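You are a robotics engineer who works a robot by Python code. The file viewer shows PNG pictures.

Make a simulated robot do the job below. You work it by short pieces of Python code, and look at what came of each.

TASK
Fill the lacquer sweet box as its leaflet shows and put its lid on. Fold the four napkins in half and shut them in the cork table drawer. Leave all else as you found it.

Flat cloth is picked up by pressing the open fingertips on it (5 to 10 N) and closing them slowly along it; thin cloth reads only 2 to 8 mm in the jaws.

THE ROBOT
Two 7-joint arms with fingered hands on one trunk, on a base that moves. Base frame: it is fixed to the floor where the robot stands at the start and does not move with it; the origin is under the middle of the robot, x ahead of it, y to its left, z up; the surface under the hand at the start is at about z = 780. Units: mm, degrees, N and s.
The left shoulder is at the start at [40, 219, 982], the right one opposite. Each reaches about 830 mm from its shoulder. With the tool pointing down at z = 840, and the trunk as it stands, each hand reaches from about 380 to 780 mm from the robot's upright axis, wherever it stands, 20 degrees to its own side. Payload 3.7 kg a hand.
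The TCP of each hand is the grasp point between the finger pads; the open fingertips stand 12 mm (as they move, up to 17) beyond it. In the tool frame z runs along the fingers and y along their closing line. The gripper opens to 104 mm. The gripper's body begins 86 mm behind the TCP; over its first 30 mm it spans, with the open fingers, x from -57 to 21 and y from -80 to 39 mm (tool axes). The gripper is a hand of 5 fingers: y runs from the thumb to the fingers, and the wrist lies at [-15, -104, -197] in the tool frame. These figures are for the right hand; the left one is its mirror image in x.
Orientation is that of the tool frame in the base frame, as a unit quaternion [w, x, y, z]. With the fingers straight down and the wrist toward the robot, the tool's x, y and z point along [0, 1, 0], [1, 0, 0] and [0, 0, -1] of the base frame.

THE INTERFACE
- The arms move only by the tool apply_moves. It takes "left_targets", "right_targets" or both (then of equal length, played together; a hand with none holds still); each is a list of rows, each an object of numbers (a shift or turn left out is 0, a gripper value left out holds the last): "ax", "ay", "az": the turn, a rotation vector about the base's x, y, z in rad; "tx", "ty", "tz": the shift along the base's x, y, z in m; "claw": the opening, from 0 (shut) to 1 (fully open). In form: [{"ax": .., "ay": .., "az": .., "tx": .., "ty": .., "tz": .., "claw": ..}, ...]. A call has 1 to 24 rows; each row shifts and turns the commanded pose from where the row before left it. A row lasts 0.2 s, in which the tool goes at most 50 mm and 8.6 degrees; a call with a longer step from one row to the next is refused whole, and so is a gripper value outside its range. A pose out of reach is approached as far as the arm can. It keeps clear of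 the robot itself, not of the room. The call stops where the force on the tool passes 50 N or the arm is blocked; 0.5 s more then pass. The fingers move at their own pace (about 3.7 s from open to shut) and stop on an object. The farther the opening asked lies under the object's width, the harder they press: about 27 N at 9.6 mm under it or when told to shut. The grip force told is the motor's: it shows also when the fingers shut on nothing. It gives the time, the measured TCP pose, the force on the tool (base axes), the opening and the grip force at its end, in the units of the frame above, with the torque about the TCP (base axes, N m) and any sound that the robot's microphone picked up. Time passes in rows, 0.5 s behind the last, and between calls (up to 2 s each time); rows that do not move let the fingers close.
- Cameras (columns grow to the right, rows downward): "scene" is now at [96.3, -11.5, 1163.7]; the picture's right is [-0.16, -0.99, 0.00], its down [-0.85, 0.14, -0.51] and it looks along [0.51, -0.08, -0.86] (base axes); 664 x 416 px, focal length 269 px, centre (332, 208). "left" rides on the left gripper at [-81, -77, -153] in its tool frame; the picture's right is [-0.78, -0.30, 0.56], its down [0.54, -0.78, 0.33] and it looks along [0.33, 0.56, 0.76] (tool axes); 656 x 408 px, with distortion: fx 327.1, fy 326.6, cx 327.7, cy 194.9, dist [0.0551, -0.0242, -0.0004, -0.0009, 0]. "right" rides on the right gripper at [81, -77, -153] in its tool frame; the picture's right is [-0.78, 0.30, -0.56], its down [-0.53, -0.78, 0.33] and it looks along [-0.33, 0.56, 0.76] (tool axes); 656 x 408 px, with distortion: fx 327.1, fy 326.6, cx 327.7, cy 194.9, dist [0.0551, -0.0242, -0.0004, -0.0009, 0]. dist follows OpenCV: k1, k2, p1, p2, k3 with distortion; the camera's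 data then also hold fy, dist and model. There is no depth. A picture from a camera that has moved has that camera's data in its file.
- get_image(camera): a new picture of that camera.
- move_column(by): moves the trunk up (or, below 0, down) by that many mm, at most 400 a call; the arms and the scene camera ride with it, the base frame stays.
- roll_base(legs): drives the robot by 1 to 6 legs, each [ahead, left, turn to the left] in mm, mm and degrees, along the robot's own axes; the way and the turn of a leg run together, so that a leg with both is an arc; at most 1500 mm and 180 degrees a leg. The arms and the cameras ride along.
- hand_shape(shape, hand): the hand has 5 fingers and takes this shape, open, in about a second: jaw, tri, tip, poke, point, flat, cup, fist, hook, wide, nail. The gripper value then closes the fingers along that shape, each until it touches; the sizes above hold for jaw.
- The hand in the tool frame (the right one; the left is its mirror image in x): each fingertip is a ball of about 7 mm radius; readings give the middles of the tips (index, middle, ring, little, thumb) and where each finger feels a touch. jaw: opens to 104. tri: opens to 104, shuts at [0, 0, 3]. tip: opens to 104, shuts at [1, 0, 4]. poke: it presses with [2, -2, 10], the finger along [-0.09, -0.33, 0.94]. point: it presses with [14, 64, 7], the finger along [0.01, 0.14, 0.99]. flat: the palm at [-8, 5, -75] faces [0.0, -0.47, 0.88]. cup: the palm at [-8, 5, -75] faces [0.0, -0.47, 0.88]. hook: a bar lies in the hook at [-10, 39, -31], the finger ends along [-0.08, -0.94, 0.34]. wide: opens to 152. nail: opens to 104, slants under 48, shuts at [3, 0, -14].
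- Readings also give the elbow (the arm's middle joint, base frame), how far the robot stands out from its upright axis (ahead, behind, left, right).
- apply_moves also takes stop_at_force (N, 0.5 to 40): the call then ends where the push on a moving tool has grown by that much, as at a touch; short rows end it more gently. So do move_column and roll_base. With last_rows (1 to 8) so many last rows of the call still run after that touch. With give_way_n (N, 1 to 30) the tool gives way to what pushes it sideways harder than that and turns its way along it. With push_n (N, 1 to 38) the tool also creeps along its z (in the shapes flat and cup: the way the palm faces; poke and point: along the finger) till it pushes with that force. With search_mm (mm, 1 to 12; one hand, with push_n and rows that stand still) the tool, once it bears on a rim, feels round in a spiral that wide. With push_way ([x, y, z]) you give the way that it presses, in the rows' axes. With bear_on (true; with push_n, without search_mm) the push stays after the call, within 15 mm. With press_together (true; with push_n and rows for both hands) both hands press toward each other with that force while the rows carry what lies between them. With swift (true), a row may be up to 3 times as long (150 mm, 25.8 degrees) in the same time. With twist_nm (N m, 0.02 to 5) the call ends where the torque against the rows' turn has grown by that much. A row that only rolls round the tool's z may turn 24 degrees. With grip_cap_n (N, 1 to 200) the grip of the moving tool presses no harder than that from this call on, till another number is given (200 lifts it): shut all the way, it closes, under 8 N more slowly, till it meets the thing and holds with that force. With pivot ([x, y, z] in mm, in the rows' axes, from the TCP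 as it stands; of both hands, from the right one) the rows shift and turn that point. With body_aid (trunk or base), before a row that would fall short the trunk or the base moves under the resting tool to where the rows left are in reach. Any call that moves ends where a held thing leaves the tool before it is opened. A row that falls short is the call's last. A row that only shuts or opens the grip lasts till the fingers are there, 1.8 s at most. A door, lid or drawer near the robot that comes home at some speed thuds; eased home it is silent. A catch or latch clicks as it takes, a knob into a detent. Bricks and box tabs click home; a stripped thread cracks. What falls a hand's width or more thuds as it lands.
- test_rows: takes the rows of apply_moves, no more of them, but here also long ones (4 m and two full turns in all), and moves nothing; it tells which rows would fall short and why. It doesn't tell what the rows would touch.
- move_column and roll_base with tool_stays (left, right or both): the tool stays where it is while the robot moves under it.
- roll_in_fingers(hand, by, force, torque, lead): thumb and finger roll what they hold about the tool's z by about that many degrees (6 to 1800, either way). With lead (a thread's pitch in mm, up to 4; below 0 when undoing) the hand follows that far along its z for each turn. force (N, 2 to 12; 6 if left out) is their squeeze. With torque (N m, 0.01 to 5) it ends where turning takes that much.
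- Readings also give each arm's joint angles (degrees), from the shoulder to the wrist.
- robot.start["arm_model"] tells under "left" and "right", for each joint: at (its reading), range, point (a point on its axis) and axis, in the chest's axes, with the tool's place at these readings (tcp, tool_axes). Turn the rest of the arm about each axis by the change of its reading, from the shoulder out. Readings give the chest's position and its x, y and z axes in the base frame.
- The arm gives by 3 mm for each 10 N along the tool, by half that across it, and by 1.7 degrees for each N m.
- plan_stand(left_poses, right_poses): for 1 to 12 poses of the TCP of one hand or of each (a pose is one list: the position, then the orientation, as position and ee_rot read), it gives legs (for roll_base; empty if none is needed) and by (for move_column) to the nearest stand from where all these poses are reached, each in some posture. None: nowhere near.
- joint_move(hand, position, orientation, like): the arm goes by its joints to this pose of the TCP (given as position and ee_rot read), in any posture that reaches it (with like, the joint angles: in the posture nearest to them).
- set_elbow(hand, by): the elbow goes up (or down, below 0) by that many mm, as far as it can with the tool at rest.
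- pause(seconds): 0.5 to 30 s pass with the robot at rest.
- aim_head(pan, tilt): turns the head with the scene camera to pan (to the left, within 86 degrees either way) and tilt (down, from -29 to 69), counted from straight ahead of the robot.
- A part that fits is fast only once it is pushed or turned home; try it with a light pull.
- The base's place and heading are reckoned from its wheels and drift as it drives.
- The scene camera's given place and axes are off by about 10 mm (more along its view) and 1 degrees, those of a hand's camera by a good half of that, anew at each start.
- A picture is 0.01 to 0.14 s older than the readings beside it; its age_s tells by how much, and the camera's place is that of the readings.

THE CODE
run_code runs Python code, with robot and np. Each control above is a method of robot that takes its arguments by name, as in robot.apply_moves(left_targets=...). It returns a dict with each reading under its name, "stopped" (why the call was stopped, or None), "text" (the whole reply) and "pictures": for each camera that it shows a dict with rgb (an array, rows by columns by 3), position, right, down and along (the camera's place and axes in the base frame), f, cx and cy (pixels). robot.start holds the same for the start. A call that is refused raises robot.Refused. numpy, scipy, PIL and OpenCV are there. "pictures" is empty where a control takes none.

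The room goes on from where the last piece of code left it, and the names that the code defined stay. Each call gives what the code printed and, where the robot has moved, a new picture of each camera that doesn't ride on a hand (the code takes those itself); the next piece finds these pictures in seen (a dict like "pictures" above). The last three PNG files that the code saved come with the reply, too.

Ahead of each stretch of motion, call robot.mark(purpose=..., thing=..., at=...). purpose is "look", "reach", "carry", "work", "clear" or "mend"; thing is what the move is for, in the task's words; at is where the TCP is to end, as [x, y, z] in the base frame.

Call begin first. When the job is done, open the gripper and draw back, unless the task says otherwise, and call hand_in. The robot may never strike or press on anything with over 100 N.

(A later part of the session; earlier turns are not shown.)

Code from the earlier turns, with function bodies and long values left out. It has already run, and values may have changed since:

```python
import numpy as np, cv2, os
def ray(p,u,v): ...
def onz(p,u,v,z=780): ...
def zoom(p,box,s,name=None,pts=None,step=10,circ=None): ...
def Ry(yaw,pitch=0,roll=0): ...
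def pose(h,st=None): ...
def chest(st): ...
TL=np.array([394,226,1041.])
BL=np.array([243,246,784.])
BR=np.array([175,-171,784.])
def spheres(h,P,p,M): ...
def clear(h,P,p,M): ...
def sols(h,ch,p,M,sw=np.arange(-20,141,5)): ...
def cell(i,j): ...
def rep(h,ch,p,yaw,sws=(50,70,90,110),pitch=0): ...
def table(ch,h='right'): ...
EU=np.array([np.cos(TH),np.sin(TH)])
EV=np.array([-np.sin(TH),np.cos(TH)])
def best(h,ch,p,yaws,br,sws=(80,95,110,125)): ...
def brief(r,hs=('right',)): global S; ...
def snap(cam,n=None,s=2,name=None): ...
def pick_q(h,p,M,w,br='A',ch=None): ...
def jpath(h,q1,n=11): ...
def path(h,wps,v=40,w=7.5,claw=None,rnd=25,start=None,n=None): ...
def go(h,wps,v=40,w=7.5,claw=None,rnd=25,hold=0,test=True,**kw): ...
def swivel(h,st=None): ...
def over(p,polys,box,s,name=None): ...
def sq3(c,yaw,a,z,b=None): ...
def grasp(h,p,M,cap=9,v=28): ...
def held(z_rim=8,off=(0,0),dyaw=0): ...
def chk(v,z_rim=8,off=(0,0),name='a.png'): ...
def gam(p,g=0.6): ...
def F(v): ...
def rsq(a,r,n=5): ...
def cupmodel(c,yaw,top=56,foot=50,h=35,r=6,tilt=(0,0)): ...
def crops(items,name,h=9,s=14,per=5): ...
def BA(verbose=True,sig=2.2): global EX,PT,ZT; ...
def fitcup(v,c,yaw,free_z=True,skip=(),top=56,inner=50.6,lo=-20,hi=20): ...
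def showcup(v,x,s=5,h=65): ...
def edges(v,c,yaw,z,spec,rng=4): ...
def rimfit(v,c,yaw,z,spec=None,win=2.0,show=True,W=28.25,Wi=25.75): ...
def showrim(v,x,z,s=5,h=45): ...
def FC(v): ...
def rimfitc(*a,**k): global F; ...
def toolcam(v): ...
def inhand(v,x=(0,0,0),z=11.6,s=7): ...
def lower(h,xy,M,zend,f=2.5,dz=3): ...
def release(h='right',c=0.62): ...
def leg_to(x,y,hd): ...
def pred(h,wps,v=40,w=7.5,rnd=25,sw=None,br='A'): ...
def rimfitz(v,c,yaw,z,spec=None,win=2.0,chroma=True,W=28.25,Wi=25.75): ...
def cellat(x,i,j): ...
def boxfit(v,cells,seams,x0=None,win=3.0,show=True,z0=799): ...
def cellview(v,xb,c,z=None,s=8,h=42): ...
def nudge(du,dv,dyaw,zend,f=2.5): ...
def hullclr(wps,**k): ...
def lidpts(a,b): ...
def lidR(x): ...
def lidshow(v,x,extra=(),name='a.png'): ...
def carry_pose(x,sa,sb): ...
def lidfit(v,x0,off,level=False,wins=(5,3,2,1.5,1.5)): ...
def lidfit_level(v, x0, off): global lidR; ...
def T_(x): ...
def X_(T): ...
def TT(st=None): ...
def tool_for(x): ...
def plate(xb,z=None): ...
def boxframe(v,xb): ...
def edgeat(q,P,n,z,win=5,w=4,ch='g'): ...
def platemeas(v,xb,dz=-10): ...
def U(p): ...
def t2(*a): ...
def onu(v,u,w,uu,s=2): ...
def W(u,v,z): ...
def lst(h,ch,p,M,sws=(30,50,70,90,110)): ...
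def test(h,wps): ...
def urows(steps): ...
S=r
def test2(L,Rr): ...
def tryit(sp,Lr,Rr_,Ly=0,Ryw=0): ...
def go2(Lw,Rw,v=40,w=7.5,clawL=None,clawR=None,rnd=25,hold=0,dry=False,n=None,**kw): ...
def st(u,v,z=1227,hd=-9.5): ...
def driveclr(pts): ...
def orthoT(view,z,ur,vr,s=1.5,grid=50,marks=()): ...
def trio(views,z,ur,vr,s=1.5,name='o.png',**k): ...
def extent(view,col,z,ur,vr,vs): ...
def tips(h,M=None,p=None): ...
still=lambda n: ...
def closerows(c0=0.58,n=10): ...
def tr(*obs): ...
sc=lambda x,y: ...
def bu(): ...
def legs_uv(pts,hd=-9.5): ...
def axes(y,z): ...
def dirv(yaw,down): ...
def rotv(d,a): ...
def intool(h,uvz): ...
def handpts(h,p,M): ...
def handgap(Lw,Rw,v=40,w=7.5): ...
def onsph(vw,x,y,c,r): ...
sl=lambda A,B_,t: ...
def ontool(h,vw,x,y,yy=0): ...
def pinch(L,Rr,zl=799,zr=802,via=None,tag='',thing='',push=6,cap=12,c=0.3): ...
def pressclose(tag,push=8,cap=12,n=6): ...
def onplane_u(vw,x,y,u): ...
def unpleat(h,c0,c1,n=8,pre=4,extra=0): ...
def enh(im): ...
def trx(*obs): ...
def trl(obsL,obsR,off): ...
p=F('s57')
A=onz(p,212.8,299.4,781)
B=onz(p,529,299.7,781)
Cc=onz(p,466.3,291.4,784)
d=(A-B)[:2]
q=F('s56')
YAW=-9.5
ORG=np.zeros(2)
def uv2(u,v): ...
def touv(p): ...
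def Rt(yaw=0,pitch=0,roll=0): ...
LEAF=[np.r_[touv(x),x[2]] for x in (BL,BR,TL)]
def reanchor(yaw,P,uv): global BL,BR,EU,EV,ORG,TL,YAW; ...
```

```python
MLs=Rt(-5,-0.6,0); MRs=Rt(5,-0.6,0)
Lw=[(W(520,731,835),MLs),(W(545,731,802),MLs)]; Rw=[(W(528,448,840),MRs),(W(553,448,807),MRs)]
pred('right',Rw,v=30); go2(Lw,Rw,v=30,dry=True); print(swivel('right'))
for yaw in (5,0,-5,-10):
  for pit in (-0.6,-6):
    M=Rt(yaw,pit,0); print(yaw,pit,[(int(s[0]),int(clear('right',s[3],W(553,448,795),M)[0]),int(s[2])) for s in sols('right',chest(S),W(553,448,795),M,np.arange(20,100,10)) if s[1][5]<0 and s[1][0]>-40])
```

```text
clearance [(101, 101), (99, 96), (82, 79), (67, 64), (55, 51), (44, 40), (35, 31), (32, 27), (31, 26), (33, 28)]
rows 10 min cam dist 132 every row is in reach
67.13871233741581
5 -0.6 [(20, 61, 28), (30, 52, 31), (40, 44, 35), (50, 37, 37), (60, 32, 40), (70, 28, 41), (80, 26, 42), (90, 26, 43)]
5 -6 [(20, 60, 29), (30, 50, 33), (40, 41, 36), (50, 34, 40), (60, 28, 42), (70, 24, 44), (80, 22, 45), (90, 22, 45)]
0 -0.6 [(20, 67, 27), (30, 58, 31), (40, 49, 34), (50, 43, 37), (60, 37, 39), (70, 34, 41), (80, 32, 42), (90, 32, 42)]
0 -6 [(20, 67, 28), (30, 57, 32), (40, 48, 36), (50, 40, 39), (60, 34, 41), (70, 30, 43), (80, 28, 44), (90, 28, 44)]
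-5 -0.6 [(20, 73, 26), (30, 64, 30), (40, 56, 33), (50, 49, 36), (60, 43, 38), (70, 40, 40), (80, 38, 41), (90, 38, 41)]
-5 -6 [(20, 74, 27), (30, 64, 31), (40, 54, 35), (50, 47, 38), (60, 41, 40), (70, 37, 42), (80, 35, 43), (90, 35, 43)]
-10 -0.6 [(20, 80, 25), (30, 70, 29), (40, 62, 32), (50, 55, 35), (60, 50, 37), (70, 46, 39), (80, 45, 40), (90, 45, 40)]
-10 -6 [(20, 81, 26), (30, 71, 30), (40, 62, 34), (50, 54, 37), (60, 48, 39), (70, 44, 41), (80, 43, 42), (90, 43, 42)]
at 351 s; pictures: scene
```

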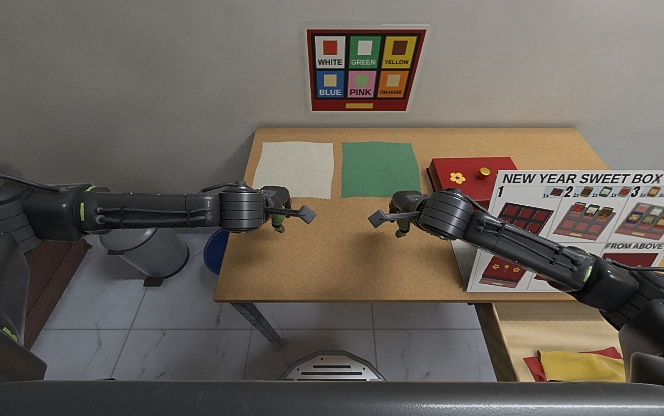

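```python
MRs=Rt(-5,-0.6,0); MLs=Rt(-5,-0.6,0)
for h,M,v,z in (('right',MRs,448,795),('left',MLs,731,790)):
    for u in (553,450,350,270,217):
        print(h,u,[(int(s[0]),int(clear(h,s[3],W(u,v,z),M)[0]),int(s[2])) for s in sols(h,chest(S),W(u,v,z),M,np.arange(30,120,10)) if s[1][5]<0 and s[1][0]>-40])
Lw=[(W(520,731,835),MLs),(W(545,731,802),MLs)]; Rw=[(W(528,448,840),MRs),(W(553,448,807),MRs)]
pred('right',Rw,v=30)
go2(Lw+[(W(545,731,790),MLs),(W(210,731,790),MLs)],Rw+[(W(553,448,795),MRs),(W(218,448,795),MRs)],v=45,dry=True)
```

```text
right 553 [(30, 64, 30), (40, 56, 33), (50, 49, 36), (60, 43, 38), (70, 40, 40), (80, 38, 41), (90, 38, 41), (100, 40, 40), (110, 45, 33)]
right 450 [(30, 74, 38), (40, 64, 43), (50, 56, 48), (60, 50, 50), (70, 46, 52), (80, 44, 55), (90, 44, 52), (100, 46, 40), (110, 50, 29)]
right 350 [(30, 109, 36), (40, 107, 36), (50, 100, 36), (60, 95, 36), (70, 90, 36), (80, 88, 36), (90, 87, 36), (100, 87, 35), (110, 89, 23)]
right 270 [(30, 106, 22), (40, 106, 22), (50, 106, 22), (60, 106, 22), (70, 106, 22), (80, 106, 22), (90, 106, 22), (100, 106, 22), (110, 106, 18)]
right 217 [(30, 110, 15), (40, 110, 15), (50, 110, 15), (60, 110, 15), (70, 110, 15), (80, 110, 15), (90, 110, 15), (100, 110, 15), (110, 110, 12)]
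left 553 [(30, 369, 29), (40, 369, 32), (50, 369, 35), (60, 369, 37), (70, 369, 38), (80, 369, 39), (90, 369, 39), (100, 369, 39), (110, 369, 33)]
left 450 [(30, 346, 37), (40, 346, 42), (50, 346, 47), (60, 346, 50), (70, 346, 53), (80, 346, 54), (90, 346, 51), (100, 346, 40), (110, 346, 29)]
left 350 [(30, 343, 38), (40, 343, 38), (50, 343, 38), (60, 343, 38), (70, 343, 38), (80, 343, 38), (90, 343, 38), (100, 343, 34), (110, 343, 23)]
left 270 [(30, 355, 24), (40, 355, 24), (50, 355, 24), (60, 355, 24), (70, 355, 24), (80, 355, 24), (90, 355, 24), (100, 355, 24), (110, 355, 17)]
left 217 [(30, 369, 16), (40, 369, 16), (50, 369, 16), (60, 369, 16), (70, 369, 16), (80, 369, 16), (90, 369, 16), (100, 369, 16), (110, 369, 12)]
clearance [(101, 101), (100, 97), (85, 82), (72, 68), (60, 56), (50, 46), (45, 40), (42, 37), (42, 37), (44, 39)]
rows 15 min cam dist 123 every row is in reach
at 351 s; pictures: scene
```

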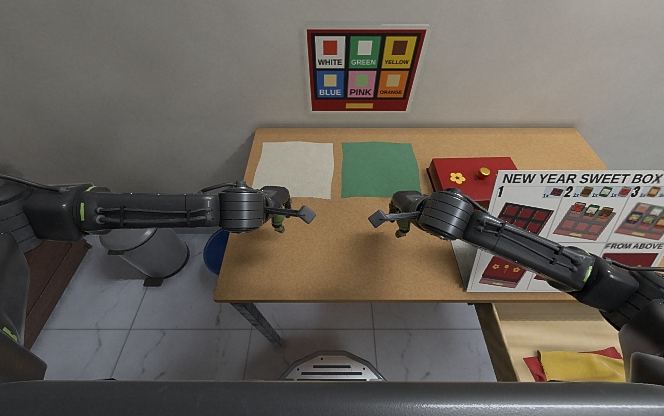

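```python
robot.mark(purpose='reach',thing='green and white napkins',at=[float(x) for x in W(553,448,801)])
Lw=[(W(520,731,832),MLs),(W(545,731,797),MLs)]; Rw=[(W(528,448,837),MRs),(W(553,448,802),MRs)]
go2(Lw,Rw,v=30)
snap('left','l58',1,'left.png'); snap('right','r104',1,'right.png'); snap('scene','s58',0)
print(tips('left'),tips('right'))
```

```text
rows 10 min cam dist 123 every row is in reach
t 353.8 stopped: None
left [657.9 650.3 796.7] ypr [-12.8  -0.6   0.1] F [-0.3, -0.1, 0.4] T [0.05, -0.02, 0.01] w 24.4 g 0.0 
   q [69.4, 19.2, -99.2, 55.3, 48.3, -38.6, 56.2] elb [358.0, 871.1, 1117.0] clr 365/3
right [628.4 368.5 802.2] ypr [-12.3  -0.6   0.2] F [-0.1, 0.1, 0.1] T [0.0, -0.02, 0.0] w 25.6 g 0.1 
   q [53.7, 16.9, -60.5, 53.8, 26.5, -52.6, 45.3] elb [245.0, 282.1, 1053.1] clr 41/1
   left joints allow a turn about the tool's z of : [10.0, -60.0]
   right joints allow a turn about the tool's z of : [50.0, -50.0]
   base [-6.3, 613.4, -8.0] chest [-1.7, 613.3, 1227.4]
[[564.1 722.8 785.8]
 [566.1 739.9 785.9]
 [568.7 756.8 789.7]
 [571.7 771.1 802.1]
 [524.2 733.5 786.8]] [[573.4 451.9 791.3]
 [571.8 434.6 790.7]
 [571.2 417.6 795.6]
 [571.7 404.4 806.6]
 [531.5 450.2 793. ]]
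at 354 s; pictures: scene, left.png, right.png
```

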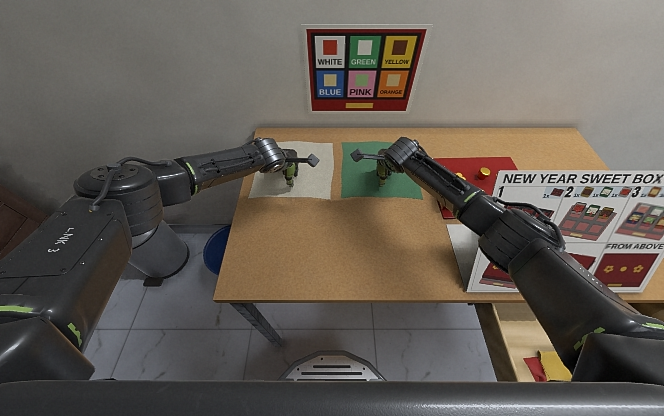

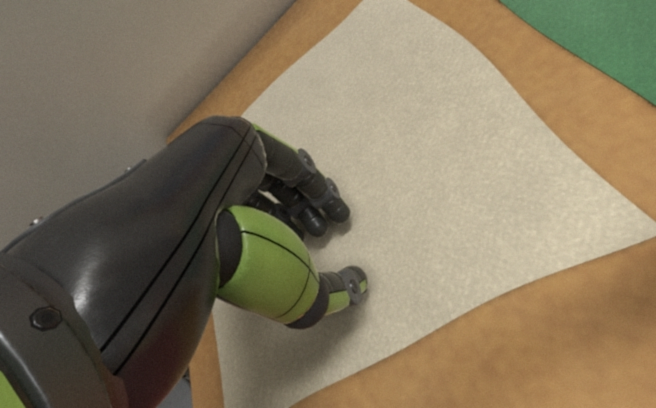

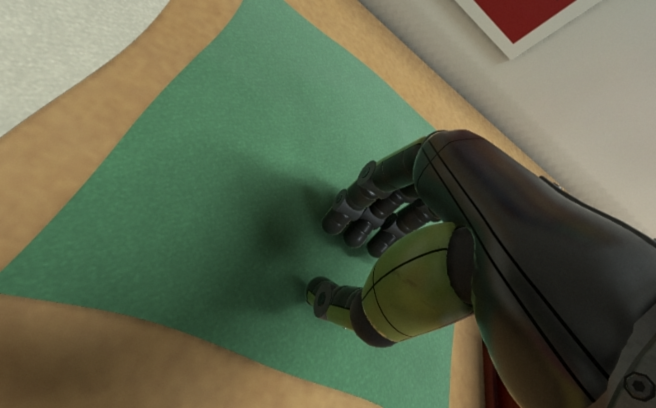

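```python
def uvrows(steps,k=0.0): return [dict(tx=float((s*EU[0]-k*s*EV[0])/1000),ty=float((s*EU[1]-k*s*EV[1])/1000)) for s in steps]
steps=[-5,-10,-15,-18,-18,-18,-18,-15,-10]
robot.mark(purpose='work',thing='green and white napkins',at=[float(x) for x in W(225,458,795)])
brief(robot.apply_moves(left_targets=still(6)+uvrows(steps,0.07),right_targets=still(6)+uvrows(steps,0.04),push_n=5),('left','right'))
snap('left','l59',1,'left.png'); snap('right','r105',1,'right.png'); snap('scene','s59',0)
print(U(pose('left')[0]),U(pose('right')[0]))
trio(['s59'],782,(150,850),(250,920),1.4)
```

```text
t 357.3 stopped: None
left [534.8 674.7 791.2] ypr [-12.7  -1.3  -0.2] F [3.8, -0.7, 7.8] T [0.01, -0.01, 0.02] w 25.2 g 0.1 
   q [62.3, 36.0, -96.8, 92.2, 24.7, -53.4, 78.0] elb [321.1, 962.1, 1101.1] clr 352/3
right [505.6 390.6 795.1] ypr [-12.3  -1.2   0.1] F [2.6, -0.5, 5.8] T [-0.04, -0.03, 0.01] w 23.1 g 0.1 
   q [38.1, 30.8, -59.7, 90.8, 14.9, -66.7, 60.2] elb [162.9, 219.9, 1013.0] clr 62/1
   left_touch : [None, None, None, None, [-4.0, -22.1, 11.7]]
   left joints allow a turn about the tool's z of : [40.0, -130.0]
   right joints allow a turn about the tool's z of : [120.0, -120.0]
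   base [-6.3, 613.4, -8.0] chest [-3.8, 613.9, 1227.4]
[420. 739. 791.] [428. 453. 795.]
at 357 s; pictures: scene, left.png, right.png, o.png
```

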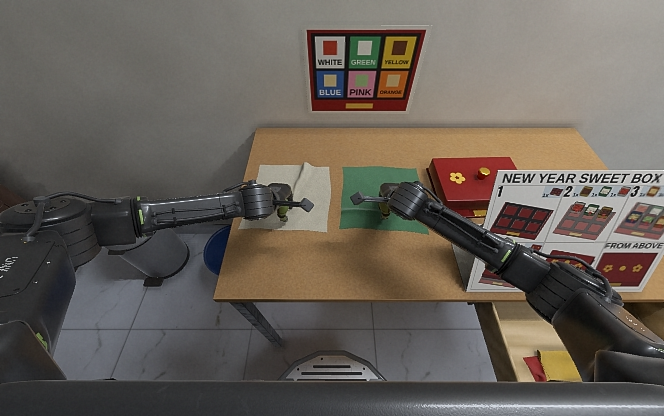

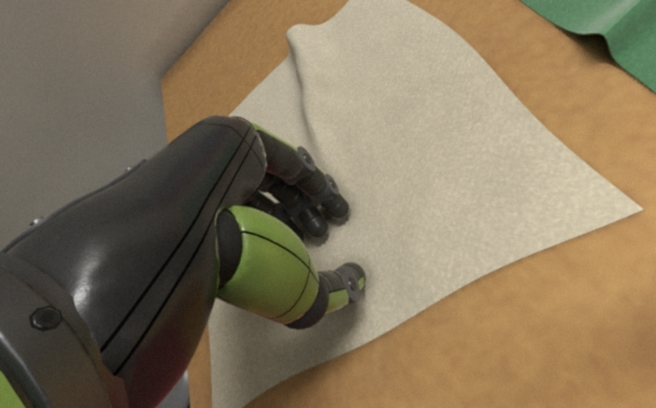

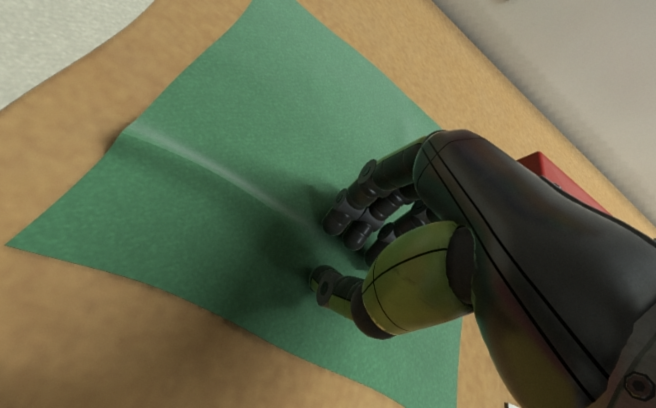

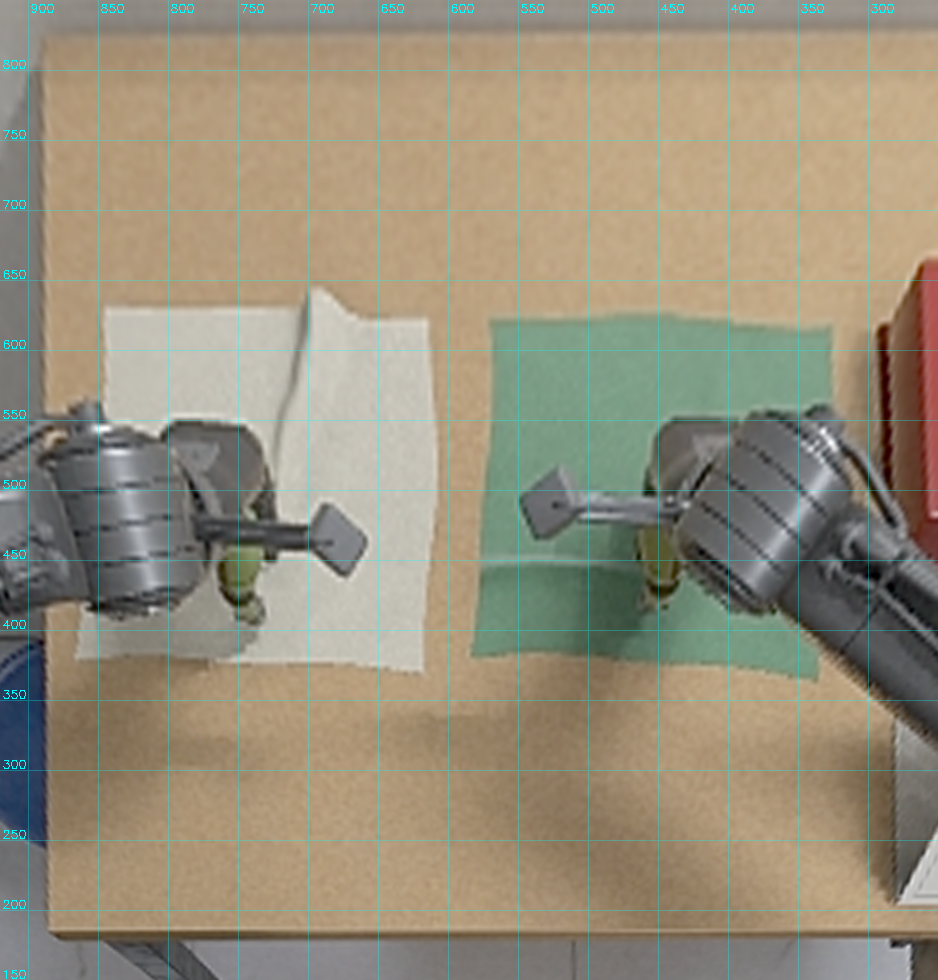

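```python
steps=[-8,-14,-18,-18,-18,-18,-18,-18,-15,-10]
rl=uvrows(steps,0.06); rr=uvrows(steps,0.05)
for r_ in rr: r_['az']=float(np.radians(0.5))
brief(robot.apply_moves(left_targets=rl,right_targets=rr,push_n=5),('left','right'))
snap('left','l60',1,'left.png'); snap('right','r106',1,'right.png'); snap('scene','s60',0)
print(U(pose('left')[0]),U(pose('right')[0]))
trio(['s60'],782,(100,550),(250,920),1.6)
```

```text
t 359.8 stopped: None
left [381.8 704.7 793.2] ypr [-12.8  -0.9  -0.1] F [2.9, -0.9, 6.1] T [0.07, 0.11, 0.02] w 25.6 g 0.0 
   q [49.5, 48.1, -97.3, 122.0, 6.4, -70.3, 89.4] elb [263.9, 1023.0, 1079.0] clr 374/3
right [353.7 418.9 793.9] ypr [-7.7 -1.1 -0.1] F [2.4, -0.3, 7.1] T [-0.02, -0.05, 0.03] w 23.1 g 1.1 
   q [21.0, 42.0, -61.9, 120.3, 2.5, -75.5, 68.6] elb [71.8, 181.0, 1000.1] clr 118/2
   left_touch : [None, None, None, None, [-4.4, -25.0, 13.1]]
   left joints allow a turn about the tool's z of : [70.0, -90.0]
   right joints allow a turn about the tool's z of : [80.0, -250.0]
   base [-6.3, 613.4, -8.0] chest [-4.5, 613.9, 1227.4]
[264. 748. 793.] [274. 461. 794.]
at 360 s; pictures: scene, left.png, right.png, o.png
```

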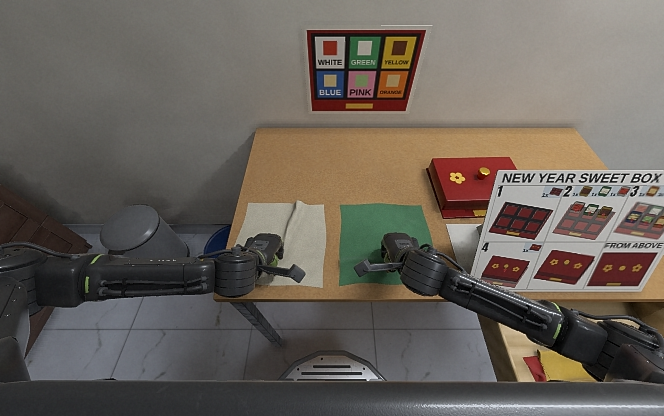

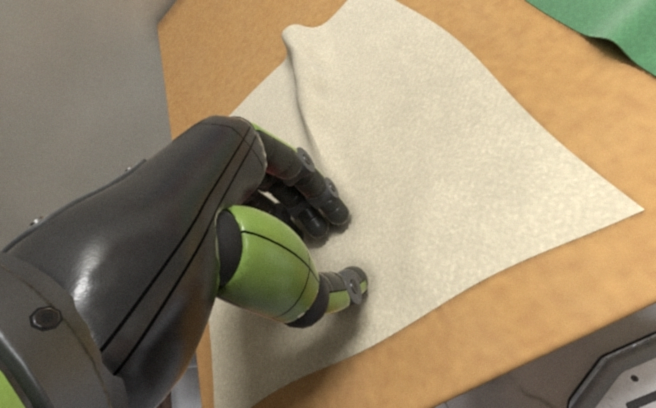

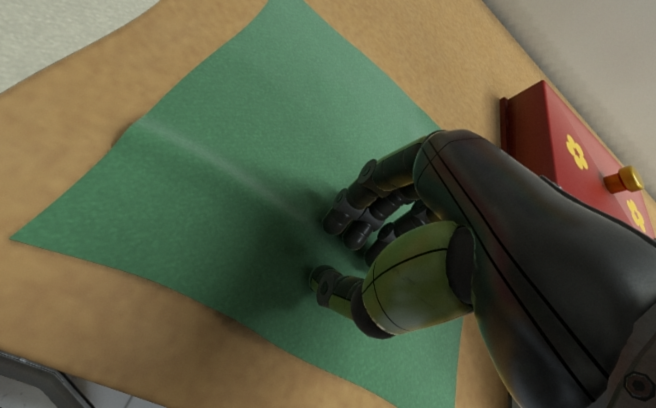

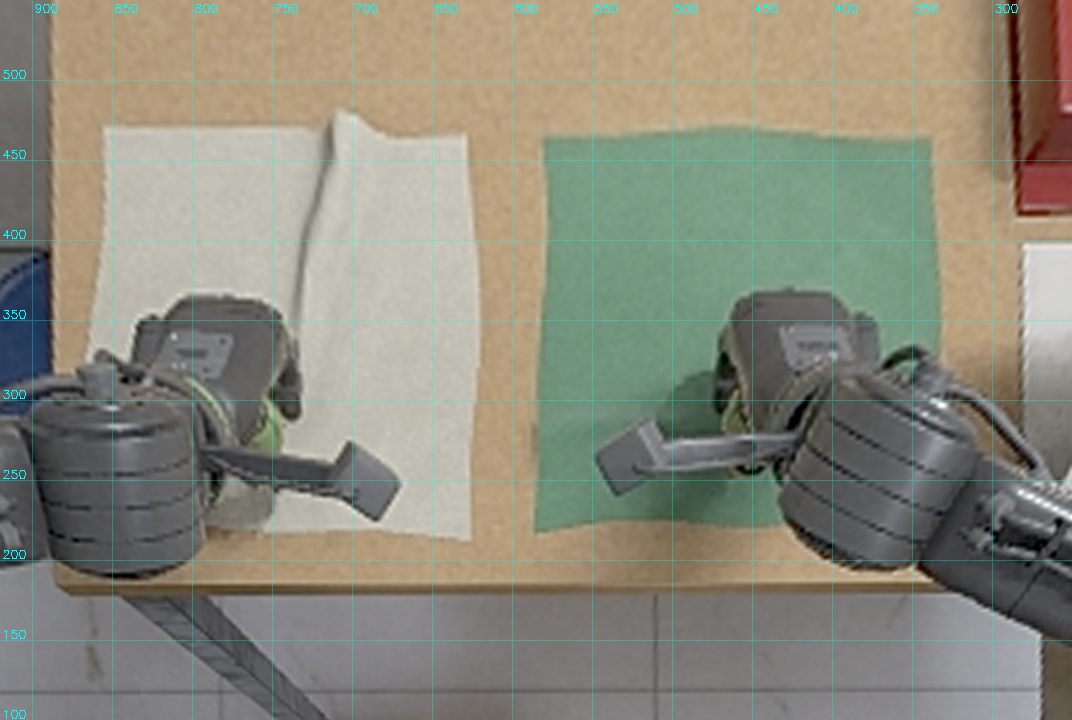

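```python
trio(['l60','r106'],782,(130,400),(300,900),1.5,name='o.png')
print('white near R', U(onz(F('l60'),644,209,782)), 'green near L', U(onz(F('r106'),9,238,785)))
print('edge L', U(onz(F('l60'),450,398,781)), U(onz(F('l60'),640,305,781)), 'edge R', U(onz(F('r106'),5,350,781)),U(onz(F('r106'),140,400,781)))
```

```text
white near R [206. 630. 782.] green near L [217. 583. 785.]
edge L [179. 734. 781.] [179. 655. 781.] edge R [187. 562. 781.] [186. 514. 781.]
at 360 s; pictures: o.png
```

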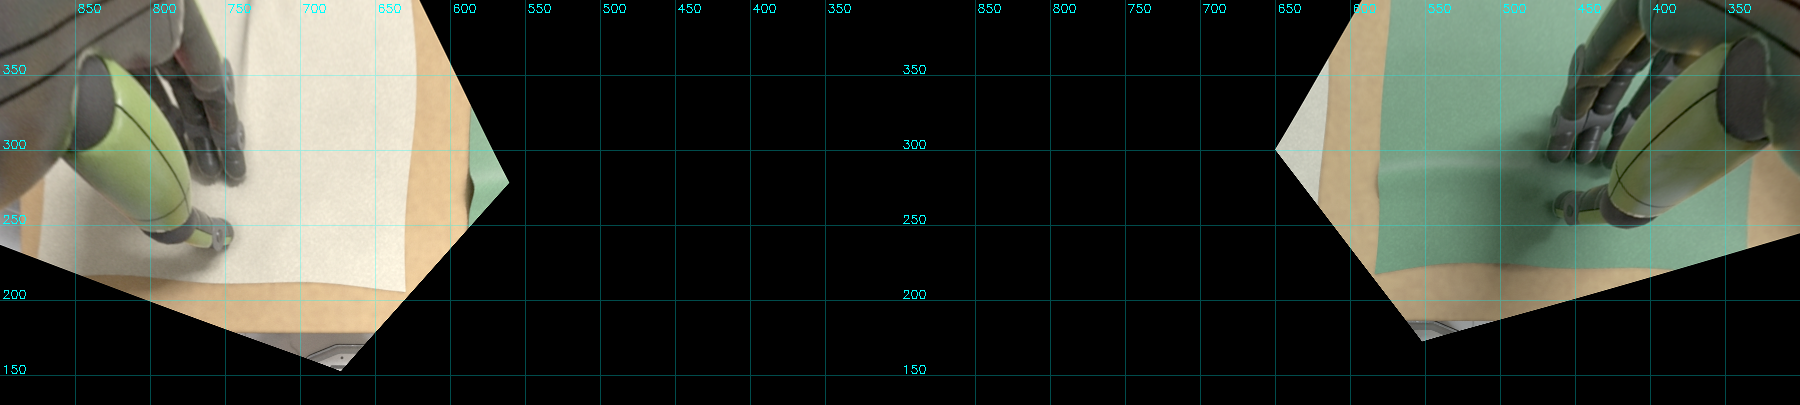

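```python
steps=[-7,-12,-14,-12,-9,-5]
rl=uvrows(steps,0.03); rr=uvrows(steps,0.05)
for r_ in rl: r_['az']=float(np.radians(0.35))
brief(robot.apply_moves(left_targets=rl,right_targets=rr,push_n=5),('left','right'))
snap('left','l61',1,'left.png'); snap('right','r107',1,'right.png'); snap('scene','s61',0)
print(U(pose('left')[0]),U(pose('right')[0]))
trio(['s61'],782,(100,550),(250,920),1.6)
```

```text
t 361.5 stopped: None
left [324.2 714.1 793.2] ypr [-10.7  -0.9  -0.2] F [3.0, -0.5, 6.6] T [0.07, 0.09, 0.02] w 26.7 g 0.1 
   q [42.6, 49.9, -98.7, 129.9, -2.2, -78.1, 94.0] elb [240.0, 1032.8, 1064.0] clr 388/3
right [295.  429.7 793.3] ypr [-7.7 -1.  -0.3] F [2.1, -0.4, 5.6] T [-0.03, -0.04, 0.01] w 23.1 g 0.5 
   q [13.5, 44.3, -64.0, 128.4, -5.6, -79.3, 72.3] elb [38.0, 176.0, 997.0] clr 126/2
   left_touch : [None, None, None, None, [-2.6, -23.3, 11.3]]
   left joints allow a turn about the tool's z of : [80.0, -50.0]
   right joints allow a turn about the tool's z of : [80.0, -300.0]
   base [-6.3, 613.4, -8.0] chest [-4.8, 613.9, 1227.4]
[206. 750. 793.] [214. 464. 793.]
at 362 s; pictures: scene, left.png, right.png, o.png
```

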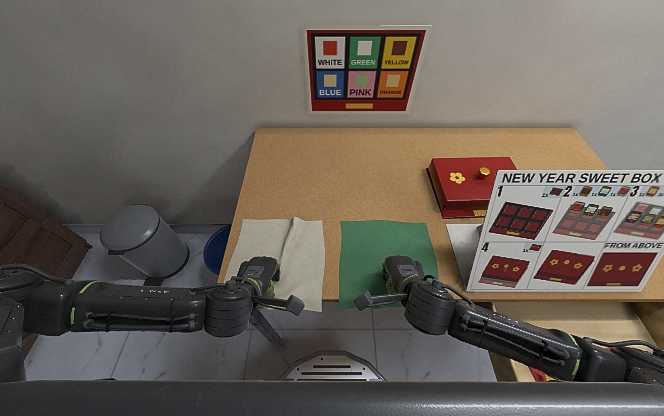

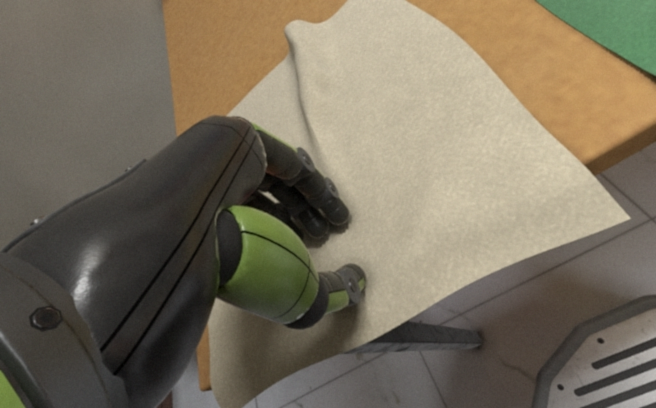

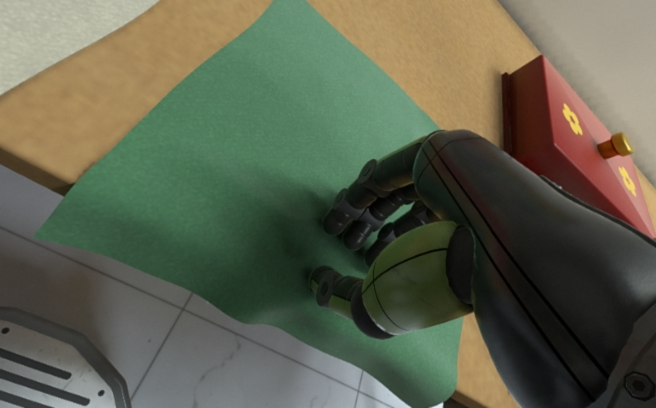

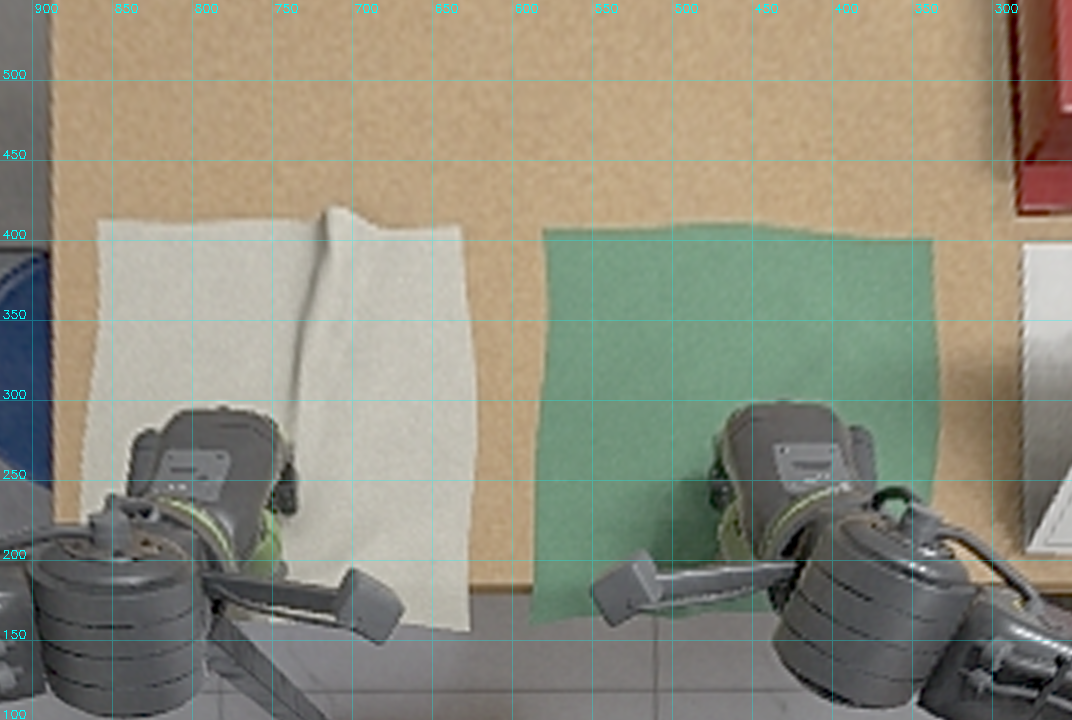

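```python
zoom(F('s61'),(290,280,370,330),10,'z1.png')
for hv,x,y,sx,sy in (('l61',630,218,321.6,311.3),('r107',35,237,338.8,308.2)):
    print(tr((hv,x,y),('s61',sx,sy)))
    o,d=ray(F(hv),x,y)
    print([tuple(U(o+d*(z-o[2])/d[2])) for z in (781,775,770,765,760,755)])
```

```text
(array([159., 628., 759.]), [3.6, 3.6])
[(np.float64(151.0), np.float64(635.0), np.float64(781.0)), (np.float64(152.0), np.float64(633.0), np.float64(775.0)), (np.float64(153.0), np.float64(632.0), np.float64(770.0)), (np.float64(154.0), np.float64(631.0), np.float64(765.0)), (np.float64(155.0), np.float64(629.0), np.float64(760.0)), (np.float64(156.0), np.float64(628.0), np.float64(755.0))]
(array([166., 585., 765.]), [1.9, 1.9])
[(np.float64(162.0), np.float64(581.0), np.float64(781.0)), (np.float64(163.0), np.float64(582.0), np.float64(775.0)), (np.float64(164.0), np.float64(583.0), np.float64(770.0)), (np.float64(165.0), np.float64(584.0), np.float64(765.0)), (np.float64(165.0), np.float64(585.0), np.float64(760.0)), (np.float64(166.0), np.float64(586.0), np.float64(755.0))]
at 362 s; pictures: z1.png
```

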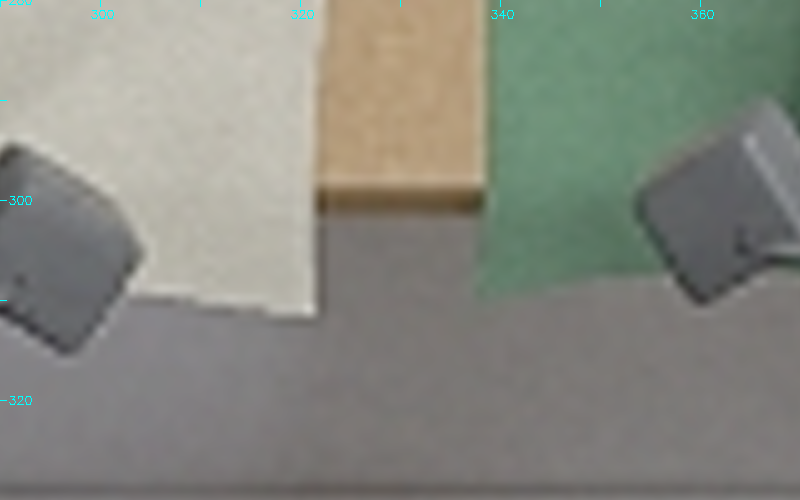

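```python
def ddrawer(X):
    Q=np.array([np.r_[touv(x),x[2]] for x in X]); lo=np.array([-100,-240,650]); hi=np.array([190,228,757])
    return np.linalg.norm(np.maximum(np.maximum(lo-Q,Q-hi),0),axis=1)
for bu_ in (-330,-360,-390):
  for pit in (-60,-70):
    ch=st(bu_,465,1227,YAW)
    for h,v,ro in (('left',565,-7),('right',355,7)):
        M=Rt(0,pit,ro); p=W(178,v,775)
        ss=[s for s in sols(h,ch,p,M,np.arange(10,100,10)) if s[1][0]>-60]
        out=[]
        for s in ss:
            L=spheres(h,s[3],p,M); out.append((int(s[0]),'A' if s[1][5]<0 else 'B',int(s[2]),int(clear(h,s[3],p,M)[0]),int((ddrawer(L[:,:3])-L[:,3]).min())))
        print(bu_,pit,h,out)
        if bu_==-330 and ss: print('    ',ss[len(ss)//2][1])
```

```text
-330 -60 left [(10, 'B', 29, 271, 245), (10, 'A', 19, 271, 245), (20, 'B', 34, 271, 245), (20, 'A', 26, 271, 245), (30, 'B', 38, 271, 245), (30, 'A', 31, 271, 245), (40, 'B', 42, 271, 245), (40, 'A', 34, 271, 245), (50, 'B', 45, 271, 245), (50, 'A', 35, 271, 245), (60, 'B', 47, 271, 245), (60, 'A', 36, 271, 245), (70, 'B', 46, 271, 245), (70, 'A', 35, 271, 245), (80, 'B', 40, 271, 245), (80, 'A', 34, 271, 245), (90, 'B', 35, 271, 245), (90, 'A', 32, 271, 245)]
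     [ 14.4  22.4 -63.6  71.9 -96.8 -56.  136.1]
-330 -60 right [(10, 'B', 29, 57, 35), (10, 'A', 17, 57, 35), (20, 'B', 34, 57, 32), (20, 'A', 24, 57, 32), (30, 'B', 39, 57, 29), (30, 'A', 29, 57, 29), (40, 'B', 43, 57, 28), (40, 'A', 33, 57, 28), (50, 'B', 46, 57, 27), (50, 'A', 34, 57, 27), (60, 'B', 48, 57, 28), (60, 'A', 35, 57, 28), (70, 'B', 48, 57, 30), (70, 'A', 35, 57, 30), (80, 'B', 42, 57, 32), (80, 'A', 33, 57, 32), (90, 'B', 36, 57, 34), (90, 'A', 31, 57, 34)]
     [ 13.3  23.2 -61.6  72.4 -98.4 -54.7 137. ]
-330 -70 left [(10, 'B', 27, 272, 243), (10, 'A', 8, 272, 243), (20, 'B', 31, 272, 243), (20, 'A', 14, 272, 243), (30, 'B', 34, 272, 243), (30, 'A', 18, 272, 243), (40, 'B', 37, 272, 243), (40, 'A', 21, 272, 243), (50, 'B', 40, 272, 243), (50, 'A', 24, 272, 243), (60, 'B', 41, 272, 243), (60, 'A', 25, 272, 243), (70, 'B', 38, 272, 243), (70, 'A', 26, 272, 243), (80, 'B', 33, 272, 243), (80, 'A', 25, 272, 243), (90, 'B', 28, 272, 243), (90, 'A', 25, 272, 243)]
     [  15.6   17.3  -64.6   58.5 -109.7  -66.3  147.8]
-330 -70 right [(10, 'B', 27, 59, 23), (10, 'A', 7, 59, 23), (20, 'B', 31, 59, 18), (20, 'A', 12, 59, 18), (30, 'B', 35, 59, 14), (30, 'A', 17, 59, 14), (40, 'B', 38, 59, 12), (40, 'A', 20, 59, 12), (50, 'B', 41, 59, 12), (50, 'A', 23, 59, 12), (60, 'B', 42, 59, 11), (60, 'A', 24, 59, 11), (70, 'B', 39, 59, 11), (70, 'A', 25, 59, 11), (80, 'B', 34, 59, 13), (80, 'A', 25, 59, 13), (90, 'B', 29, 59, 15), (90, 'A', 24, 59, 15)]
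     [  14.7   18.1  -62.7   59.1 -111.3  -65.3  148.8]
-360 -60 left [(10, 'B', 27, 271, 245), (10, 'A', 16, 271, 245), (20, 'B', 32, 271, 245), (20, 'A', 23, 271, 245), (30, 'B', 36, 271, 245), (30, 'A', 28, 271, 245), (40, 'B', 39, 271, 245), (40, 'A', 31, 271, 245), (50, 'B', 42, 271, 245), (50, 'A', 33, 271, 245), (60, 'B', 44, 271, 245), (60, 'A', 33, 271, 245), (70, 'B', 46, 271, 245), (70, 'A', 33, 271, 245), (80, 'B', 44, 271, 245), (80, 'A', 31, 271, 245), (90, 'B', 39, 271, 245), (90, 'A', 29, 271, 245)]
-360 -60 right [(10, 'B', 27, 57, 37), (10, 'A', 13, 57, 37), (20, 'B', 32, 57, 34), (20, 'A', 21, 57, 34), (30, 'B', 36, 57, 31), (30, 'A', 26, 57, 31), (40, 'B', 40, 57, 30), (40, 'A', 30, 57, 30), (50, 'B', 43, 57, 29), (50, 'A', 32, 57, 29), (60, 'B', 45, 57, 30), (60, 'A', 32, 57, 30), (70, 'B', 47, 57, 31), (70, 'A', 32, 57, 31), (80, 'B', 45, 57, 33), (80, 'A', 31, 57, 33), (90, 'B', 40, 57, 35), (90, 'A', 29, 57, 35)]
-360 -70 left [(10, 'B', 25, 272, 243), (10, 'A', 6, 272, 243), (20, 'B', 28, 272, 243), (20, 'A', 11, 272, 243), (30, 'B', 32, 272, 243), (30, 'A', 15, 272, 243), (40, 'B', 35, 272, 243), (40, 'A', 18, 272, 243), (50, 'B', 37, 272, 243), (50, 'A', 20, 272, 243), (60, 'B', 38, 272, 243), (60, 'A', 21, 272, 243), (70, 'B', 39, 272, 243), (70, 'A', 22, 272, 243), (80, 'B', 37, 272, 243), (80, 'A', 22, 272, 243), (90, 'B', 32, 272, 243), (90, 'A', 21, 272, 243)]
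-360 -70 right [(10, 'B', 25, 59, 25), (10, 'A', 4, 59, 25), (20, 'B', 29, 59, 22), (20, 'A', 9, 59, 22), (30, 'B', 32, 59, 18), (30, 'A', 13, 59, 18), (40, 'B', 35, 59, 16), (40, 'A', 17, 59, 16), (50, 'B', 38, 59, 15), (50, 'A', 19, 59, 15), (60, 'B', 39, 59, 14), (60, 'A', 21, 59, 14), (70, 'B', 40, 59, 14), (70, 'A', 21, 59, 14), (80, 'B', 37, 59, 16), (80, 'A', 21, 59, 16), (90, 'B', 33, 59, 17), (90, 'A', 21, 59, 17)]
-390 -60 left [(10, 'B', 25, 271, 245), (10, 'A', 12, 271, 245), (20, 'B', 30, 271, 245), (20, 'A', 19, 271, 245), (30, 'B', 33, 271, 245), (30, 'A', 24, 271, 245), (40, 'B', 37, 271, 245), (40, 'A', 27, 271, 245), (50, 'B', 39, 271, 245), (50, 'A', 29, 271, 245), (60, 'B', 41, 271, 245), (60, 'A', 30, 271, 245), (70, 'B', 43, 271, 245), (70, 'A', 29, 271, 245), (80, 'B', 43, 271, 245), (80, 'A', 28, 271, 245), (90, 'B', 42, 271, 245), (90, 'A', 26, 271, 245)]
-390 -60 right [(10, 'B', 26, 57, 39), (10, 'A', 10, 57, 39), (20, 'B', 30, 57, 36), (20, 'A', 17, 57, 36), (30, 'B', 34, 57, 34), (30, 'A', 23, 57, 34), (40, 'B', 37, 57, 32), (40, 'A', 26, 57, 32), (50, 'B', 40, 57, 32), (50, 'A', 28, 57, 32), (60, 'B', 42, 57, 32), (60, 'A', 29, 57, 32), (70, 'B', 44, 57, 34), (70, 'A', 29, 57, 34), (80, 'B', 44, 57, 35), (80, 'A', 28, 57, 35), (90, 'B', 44, 57, 36), (90, 'A', 26, 57, 36)]
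-390 -70 left [(10, 'B', 23, 272, 243), (10, 'A', 3, 272, 243), (20, 'B', 26, 272, 243), (20, 'A', 7, 272, 243), (30, 'B', 29, 272, 243), (30, 'A', 10, 272, 243), (40, 'B', 31, 272, 243), (40, 'A', 13, 272, 243), (50, 'B', 33, 272, 243), (50, 'A', 15, 272, 243), (60, 'B', 34, 272, 243), (60, 'A', 17, 272, 243), (70, 'B', 35, 272, 243), (70, 'A', 17, 272, 243), (80, 'B', 35, 272, 243), (80, 'A', 17, 272, 243), (90, 'B', 35, 272, 243), (90, 'A', 17, 272, 243)]
-390 -70 right [(10, 'B', 23, 59, 28), (10, 'A', 1, 59, 28), (20, 'B', 27, 59, 25), (20, 'A', 6, 59, 25), (30, 'B', 30, 59, 22), (30, 'A', 9, 59, 22), (40, 'B', 32, 59, 21), (40, 'A', 12, 59, 21), (50, 'B', 34, 59, 19), (50, 'A', 15, 59, 19), (60, 'B', 36, 59, 19), (60, 'A', 16, 59, 19), (70, 'B', 37, 59, 19), (70, 'A', 17, 59, 19), (80, 'B', 37, 59, 20), (80, 'A', 17, 59, 20), (90, 'B', 36, 59, 21), (90, 'A', 16, 59, 21)]
at 362 s; pictures: none, as the robot has not moved
```

```python
pl,Ml=pose('left'); pr,Mr=pose('right')
ul=U(pl); ur=U(pr)
Lw=[(pl+[0,0,18],Ml),(W(ul[0]+18,ul[1]-8,850),Rt(-1,-8,-2))]; Rw=[(pr+[0,0,18],Mr),(W(ur[0]+10,ur[1]+8,850),Rt(0,-8,2))]
robot.mark(purpose='clear',thing='green and white napkins',at=[float(x) for x in Rw[-1][0]])
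r=go2(Lw,Rw,v=18,clawL=lambda t:0.25 if t<0.35 else 0.48,clawR=lambda t:0.24 if t<0.35 else 0.48,rnd=10)
driveclr([(-330,480)])
L=legs_uv([(-330,480,YAW)]); print(L)
snap('scene','s62',0); snap('left','l62',1,'left.png'); snap('right','r108',1,'right.png')
```

```text
rows 5 min cam dist 121 every row is in reach
t 363.2 stopped: None
left [339.  704.6 847.7] ypr [-8.4 -7.7 -1.8] F [0.2, -0.1, 0.2] T [0.03, 0.03, 0.01] w 50.2 g 0.2 
   q [44.9, 50.2, -96.8, 137.1, -5.3, -85.4, 95.4] elb [247.1, 1032.9, 1071.9] clr 391/3
right [302.8 436.1 846.7] ypr [-7.4 -7.4  2.3] F [0.0, 0.1, 0.0] T [0.0, -0.03, -0.01] w 49.1 g 0.1 
   q [13.5, 45.6, -62.2, 136.6, -9.0, -82.2, 72.5] elb [37.0, 170.8, 1001.8] clr 138/2
   left joints allow a turn about the tool's z of : [80.0, -30.0]
   right joints allow a turn about the tool's z of : [70.0, -310.0]
   base [-6.3, 613.4, -8.0] chest [-4.9, 613.9, 1227.6]
[(138, 384), (134, 373), (134, 363), (136, 354), (141, 347), (149, 342), (159, 339), (171, 338), (184, 338), (199, 341), (215, 345)]
[[-221.09662731335513, -127.76174686527638, 0.4500000000000002]]
at 363 s; pictures: scene, left.png, right.png
```

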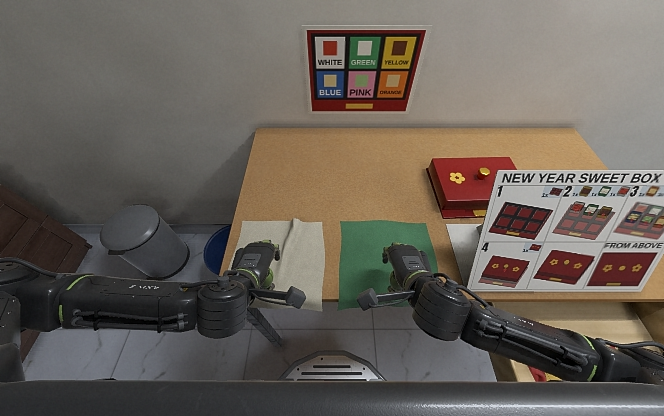

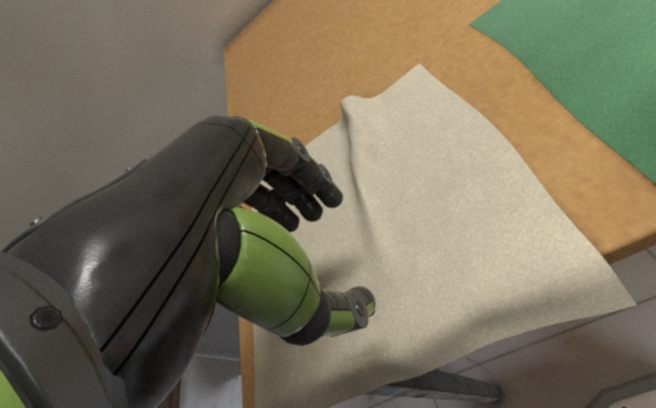

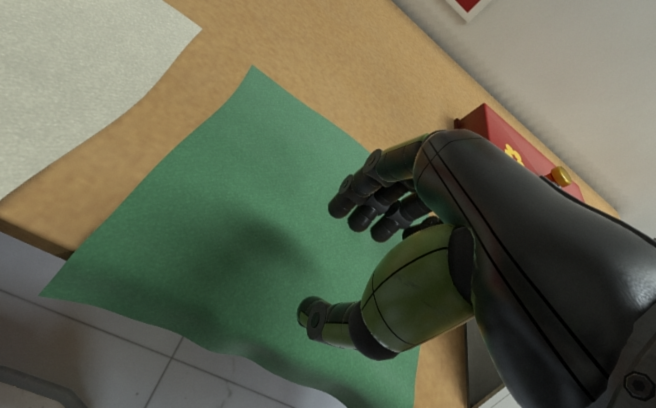

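```python
robot.mark(purpose='reach',thing='green napkin',at=[float(x) for x in W(178,355,785)])
brief(robot.roll_base(legs=L),('left','right'))
print(bu())
snap('scene','s63',2,'scene.png'); snap('left','l63',1,'left.png'); snap('right','r109',1,'right.png')
```

```text
t 365.7 stopped: None
left [101.7 612.3 847.8] ypr [-7.9 -7.7 -1.8] F [0.2, 0.1, 0.3] T [0.02, 0.04, -0.01] w 50.2 g 0.1 
   q [44.8, 50.2, -96.8, 137.2, -5.3, -85.5, 95.4] elb [7.1, 940.0, 1072.0] clr 394/2
right [ 68.7 343.4 846.9] ypr [-6.9 -7.8  2.3] F [0.0, 0.2, -0.1] T [-0.02, -0.02, -0.02] w 49.4 g 0.0 
   q [13.3, 45.5, -62.3, 136.7, -9.7, -82.1, 72.6] elb [-195.0, 76.1, 1002.2] clr 215/2
   base [-239.0, 520.4, -7.4] chest [-241.1, 518.3, 1227.4]
[-326.9  484.1]
at 366 s; pictures: scene, scene.png, left.png, right.png
```

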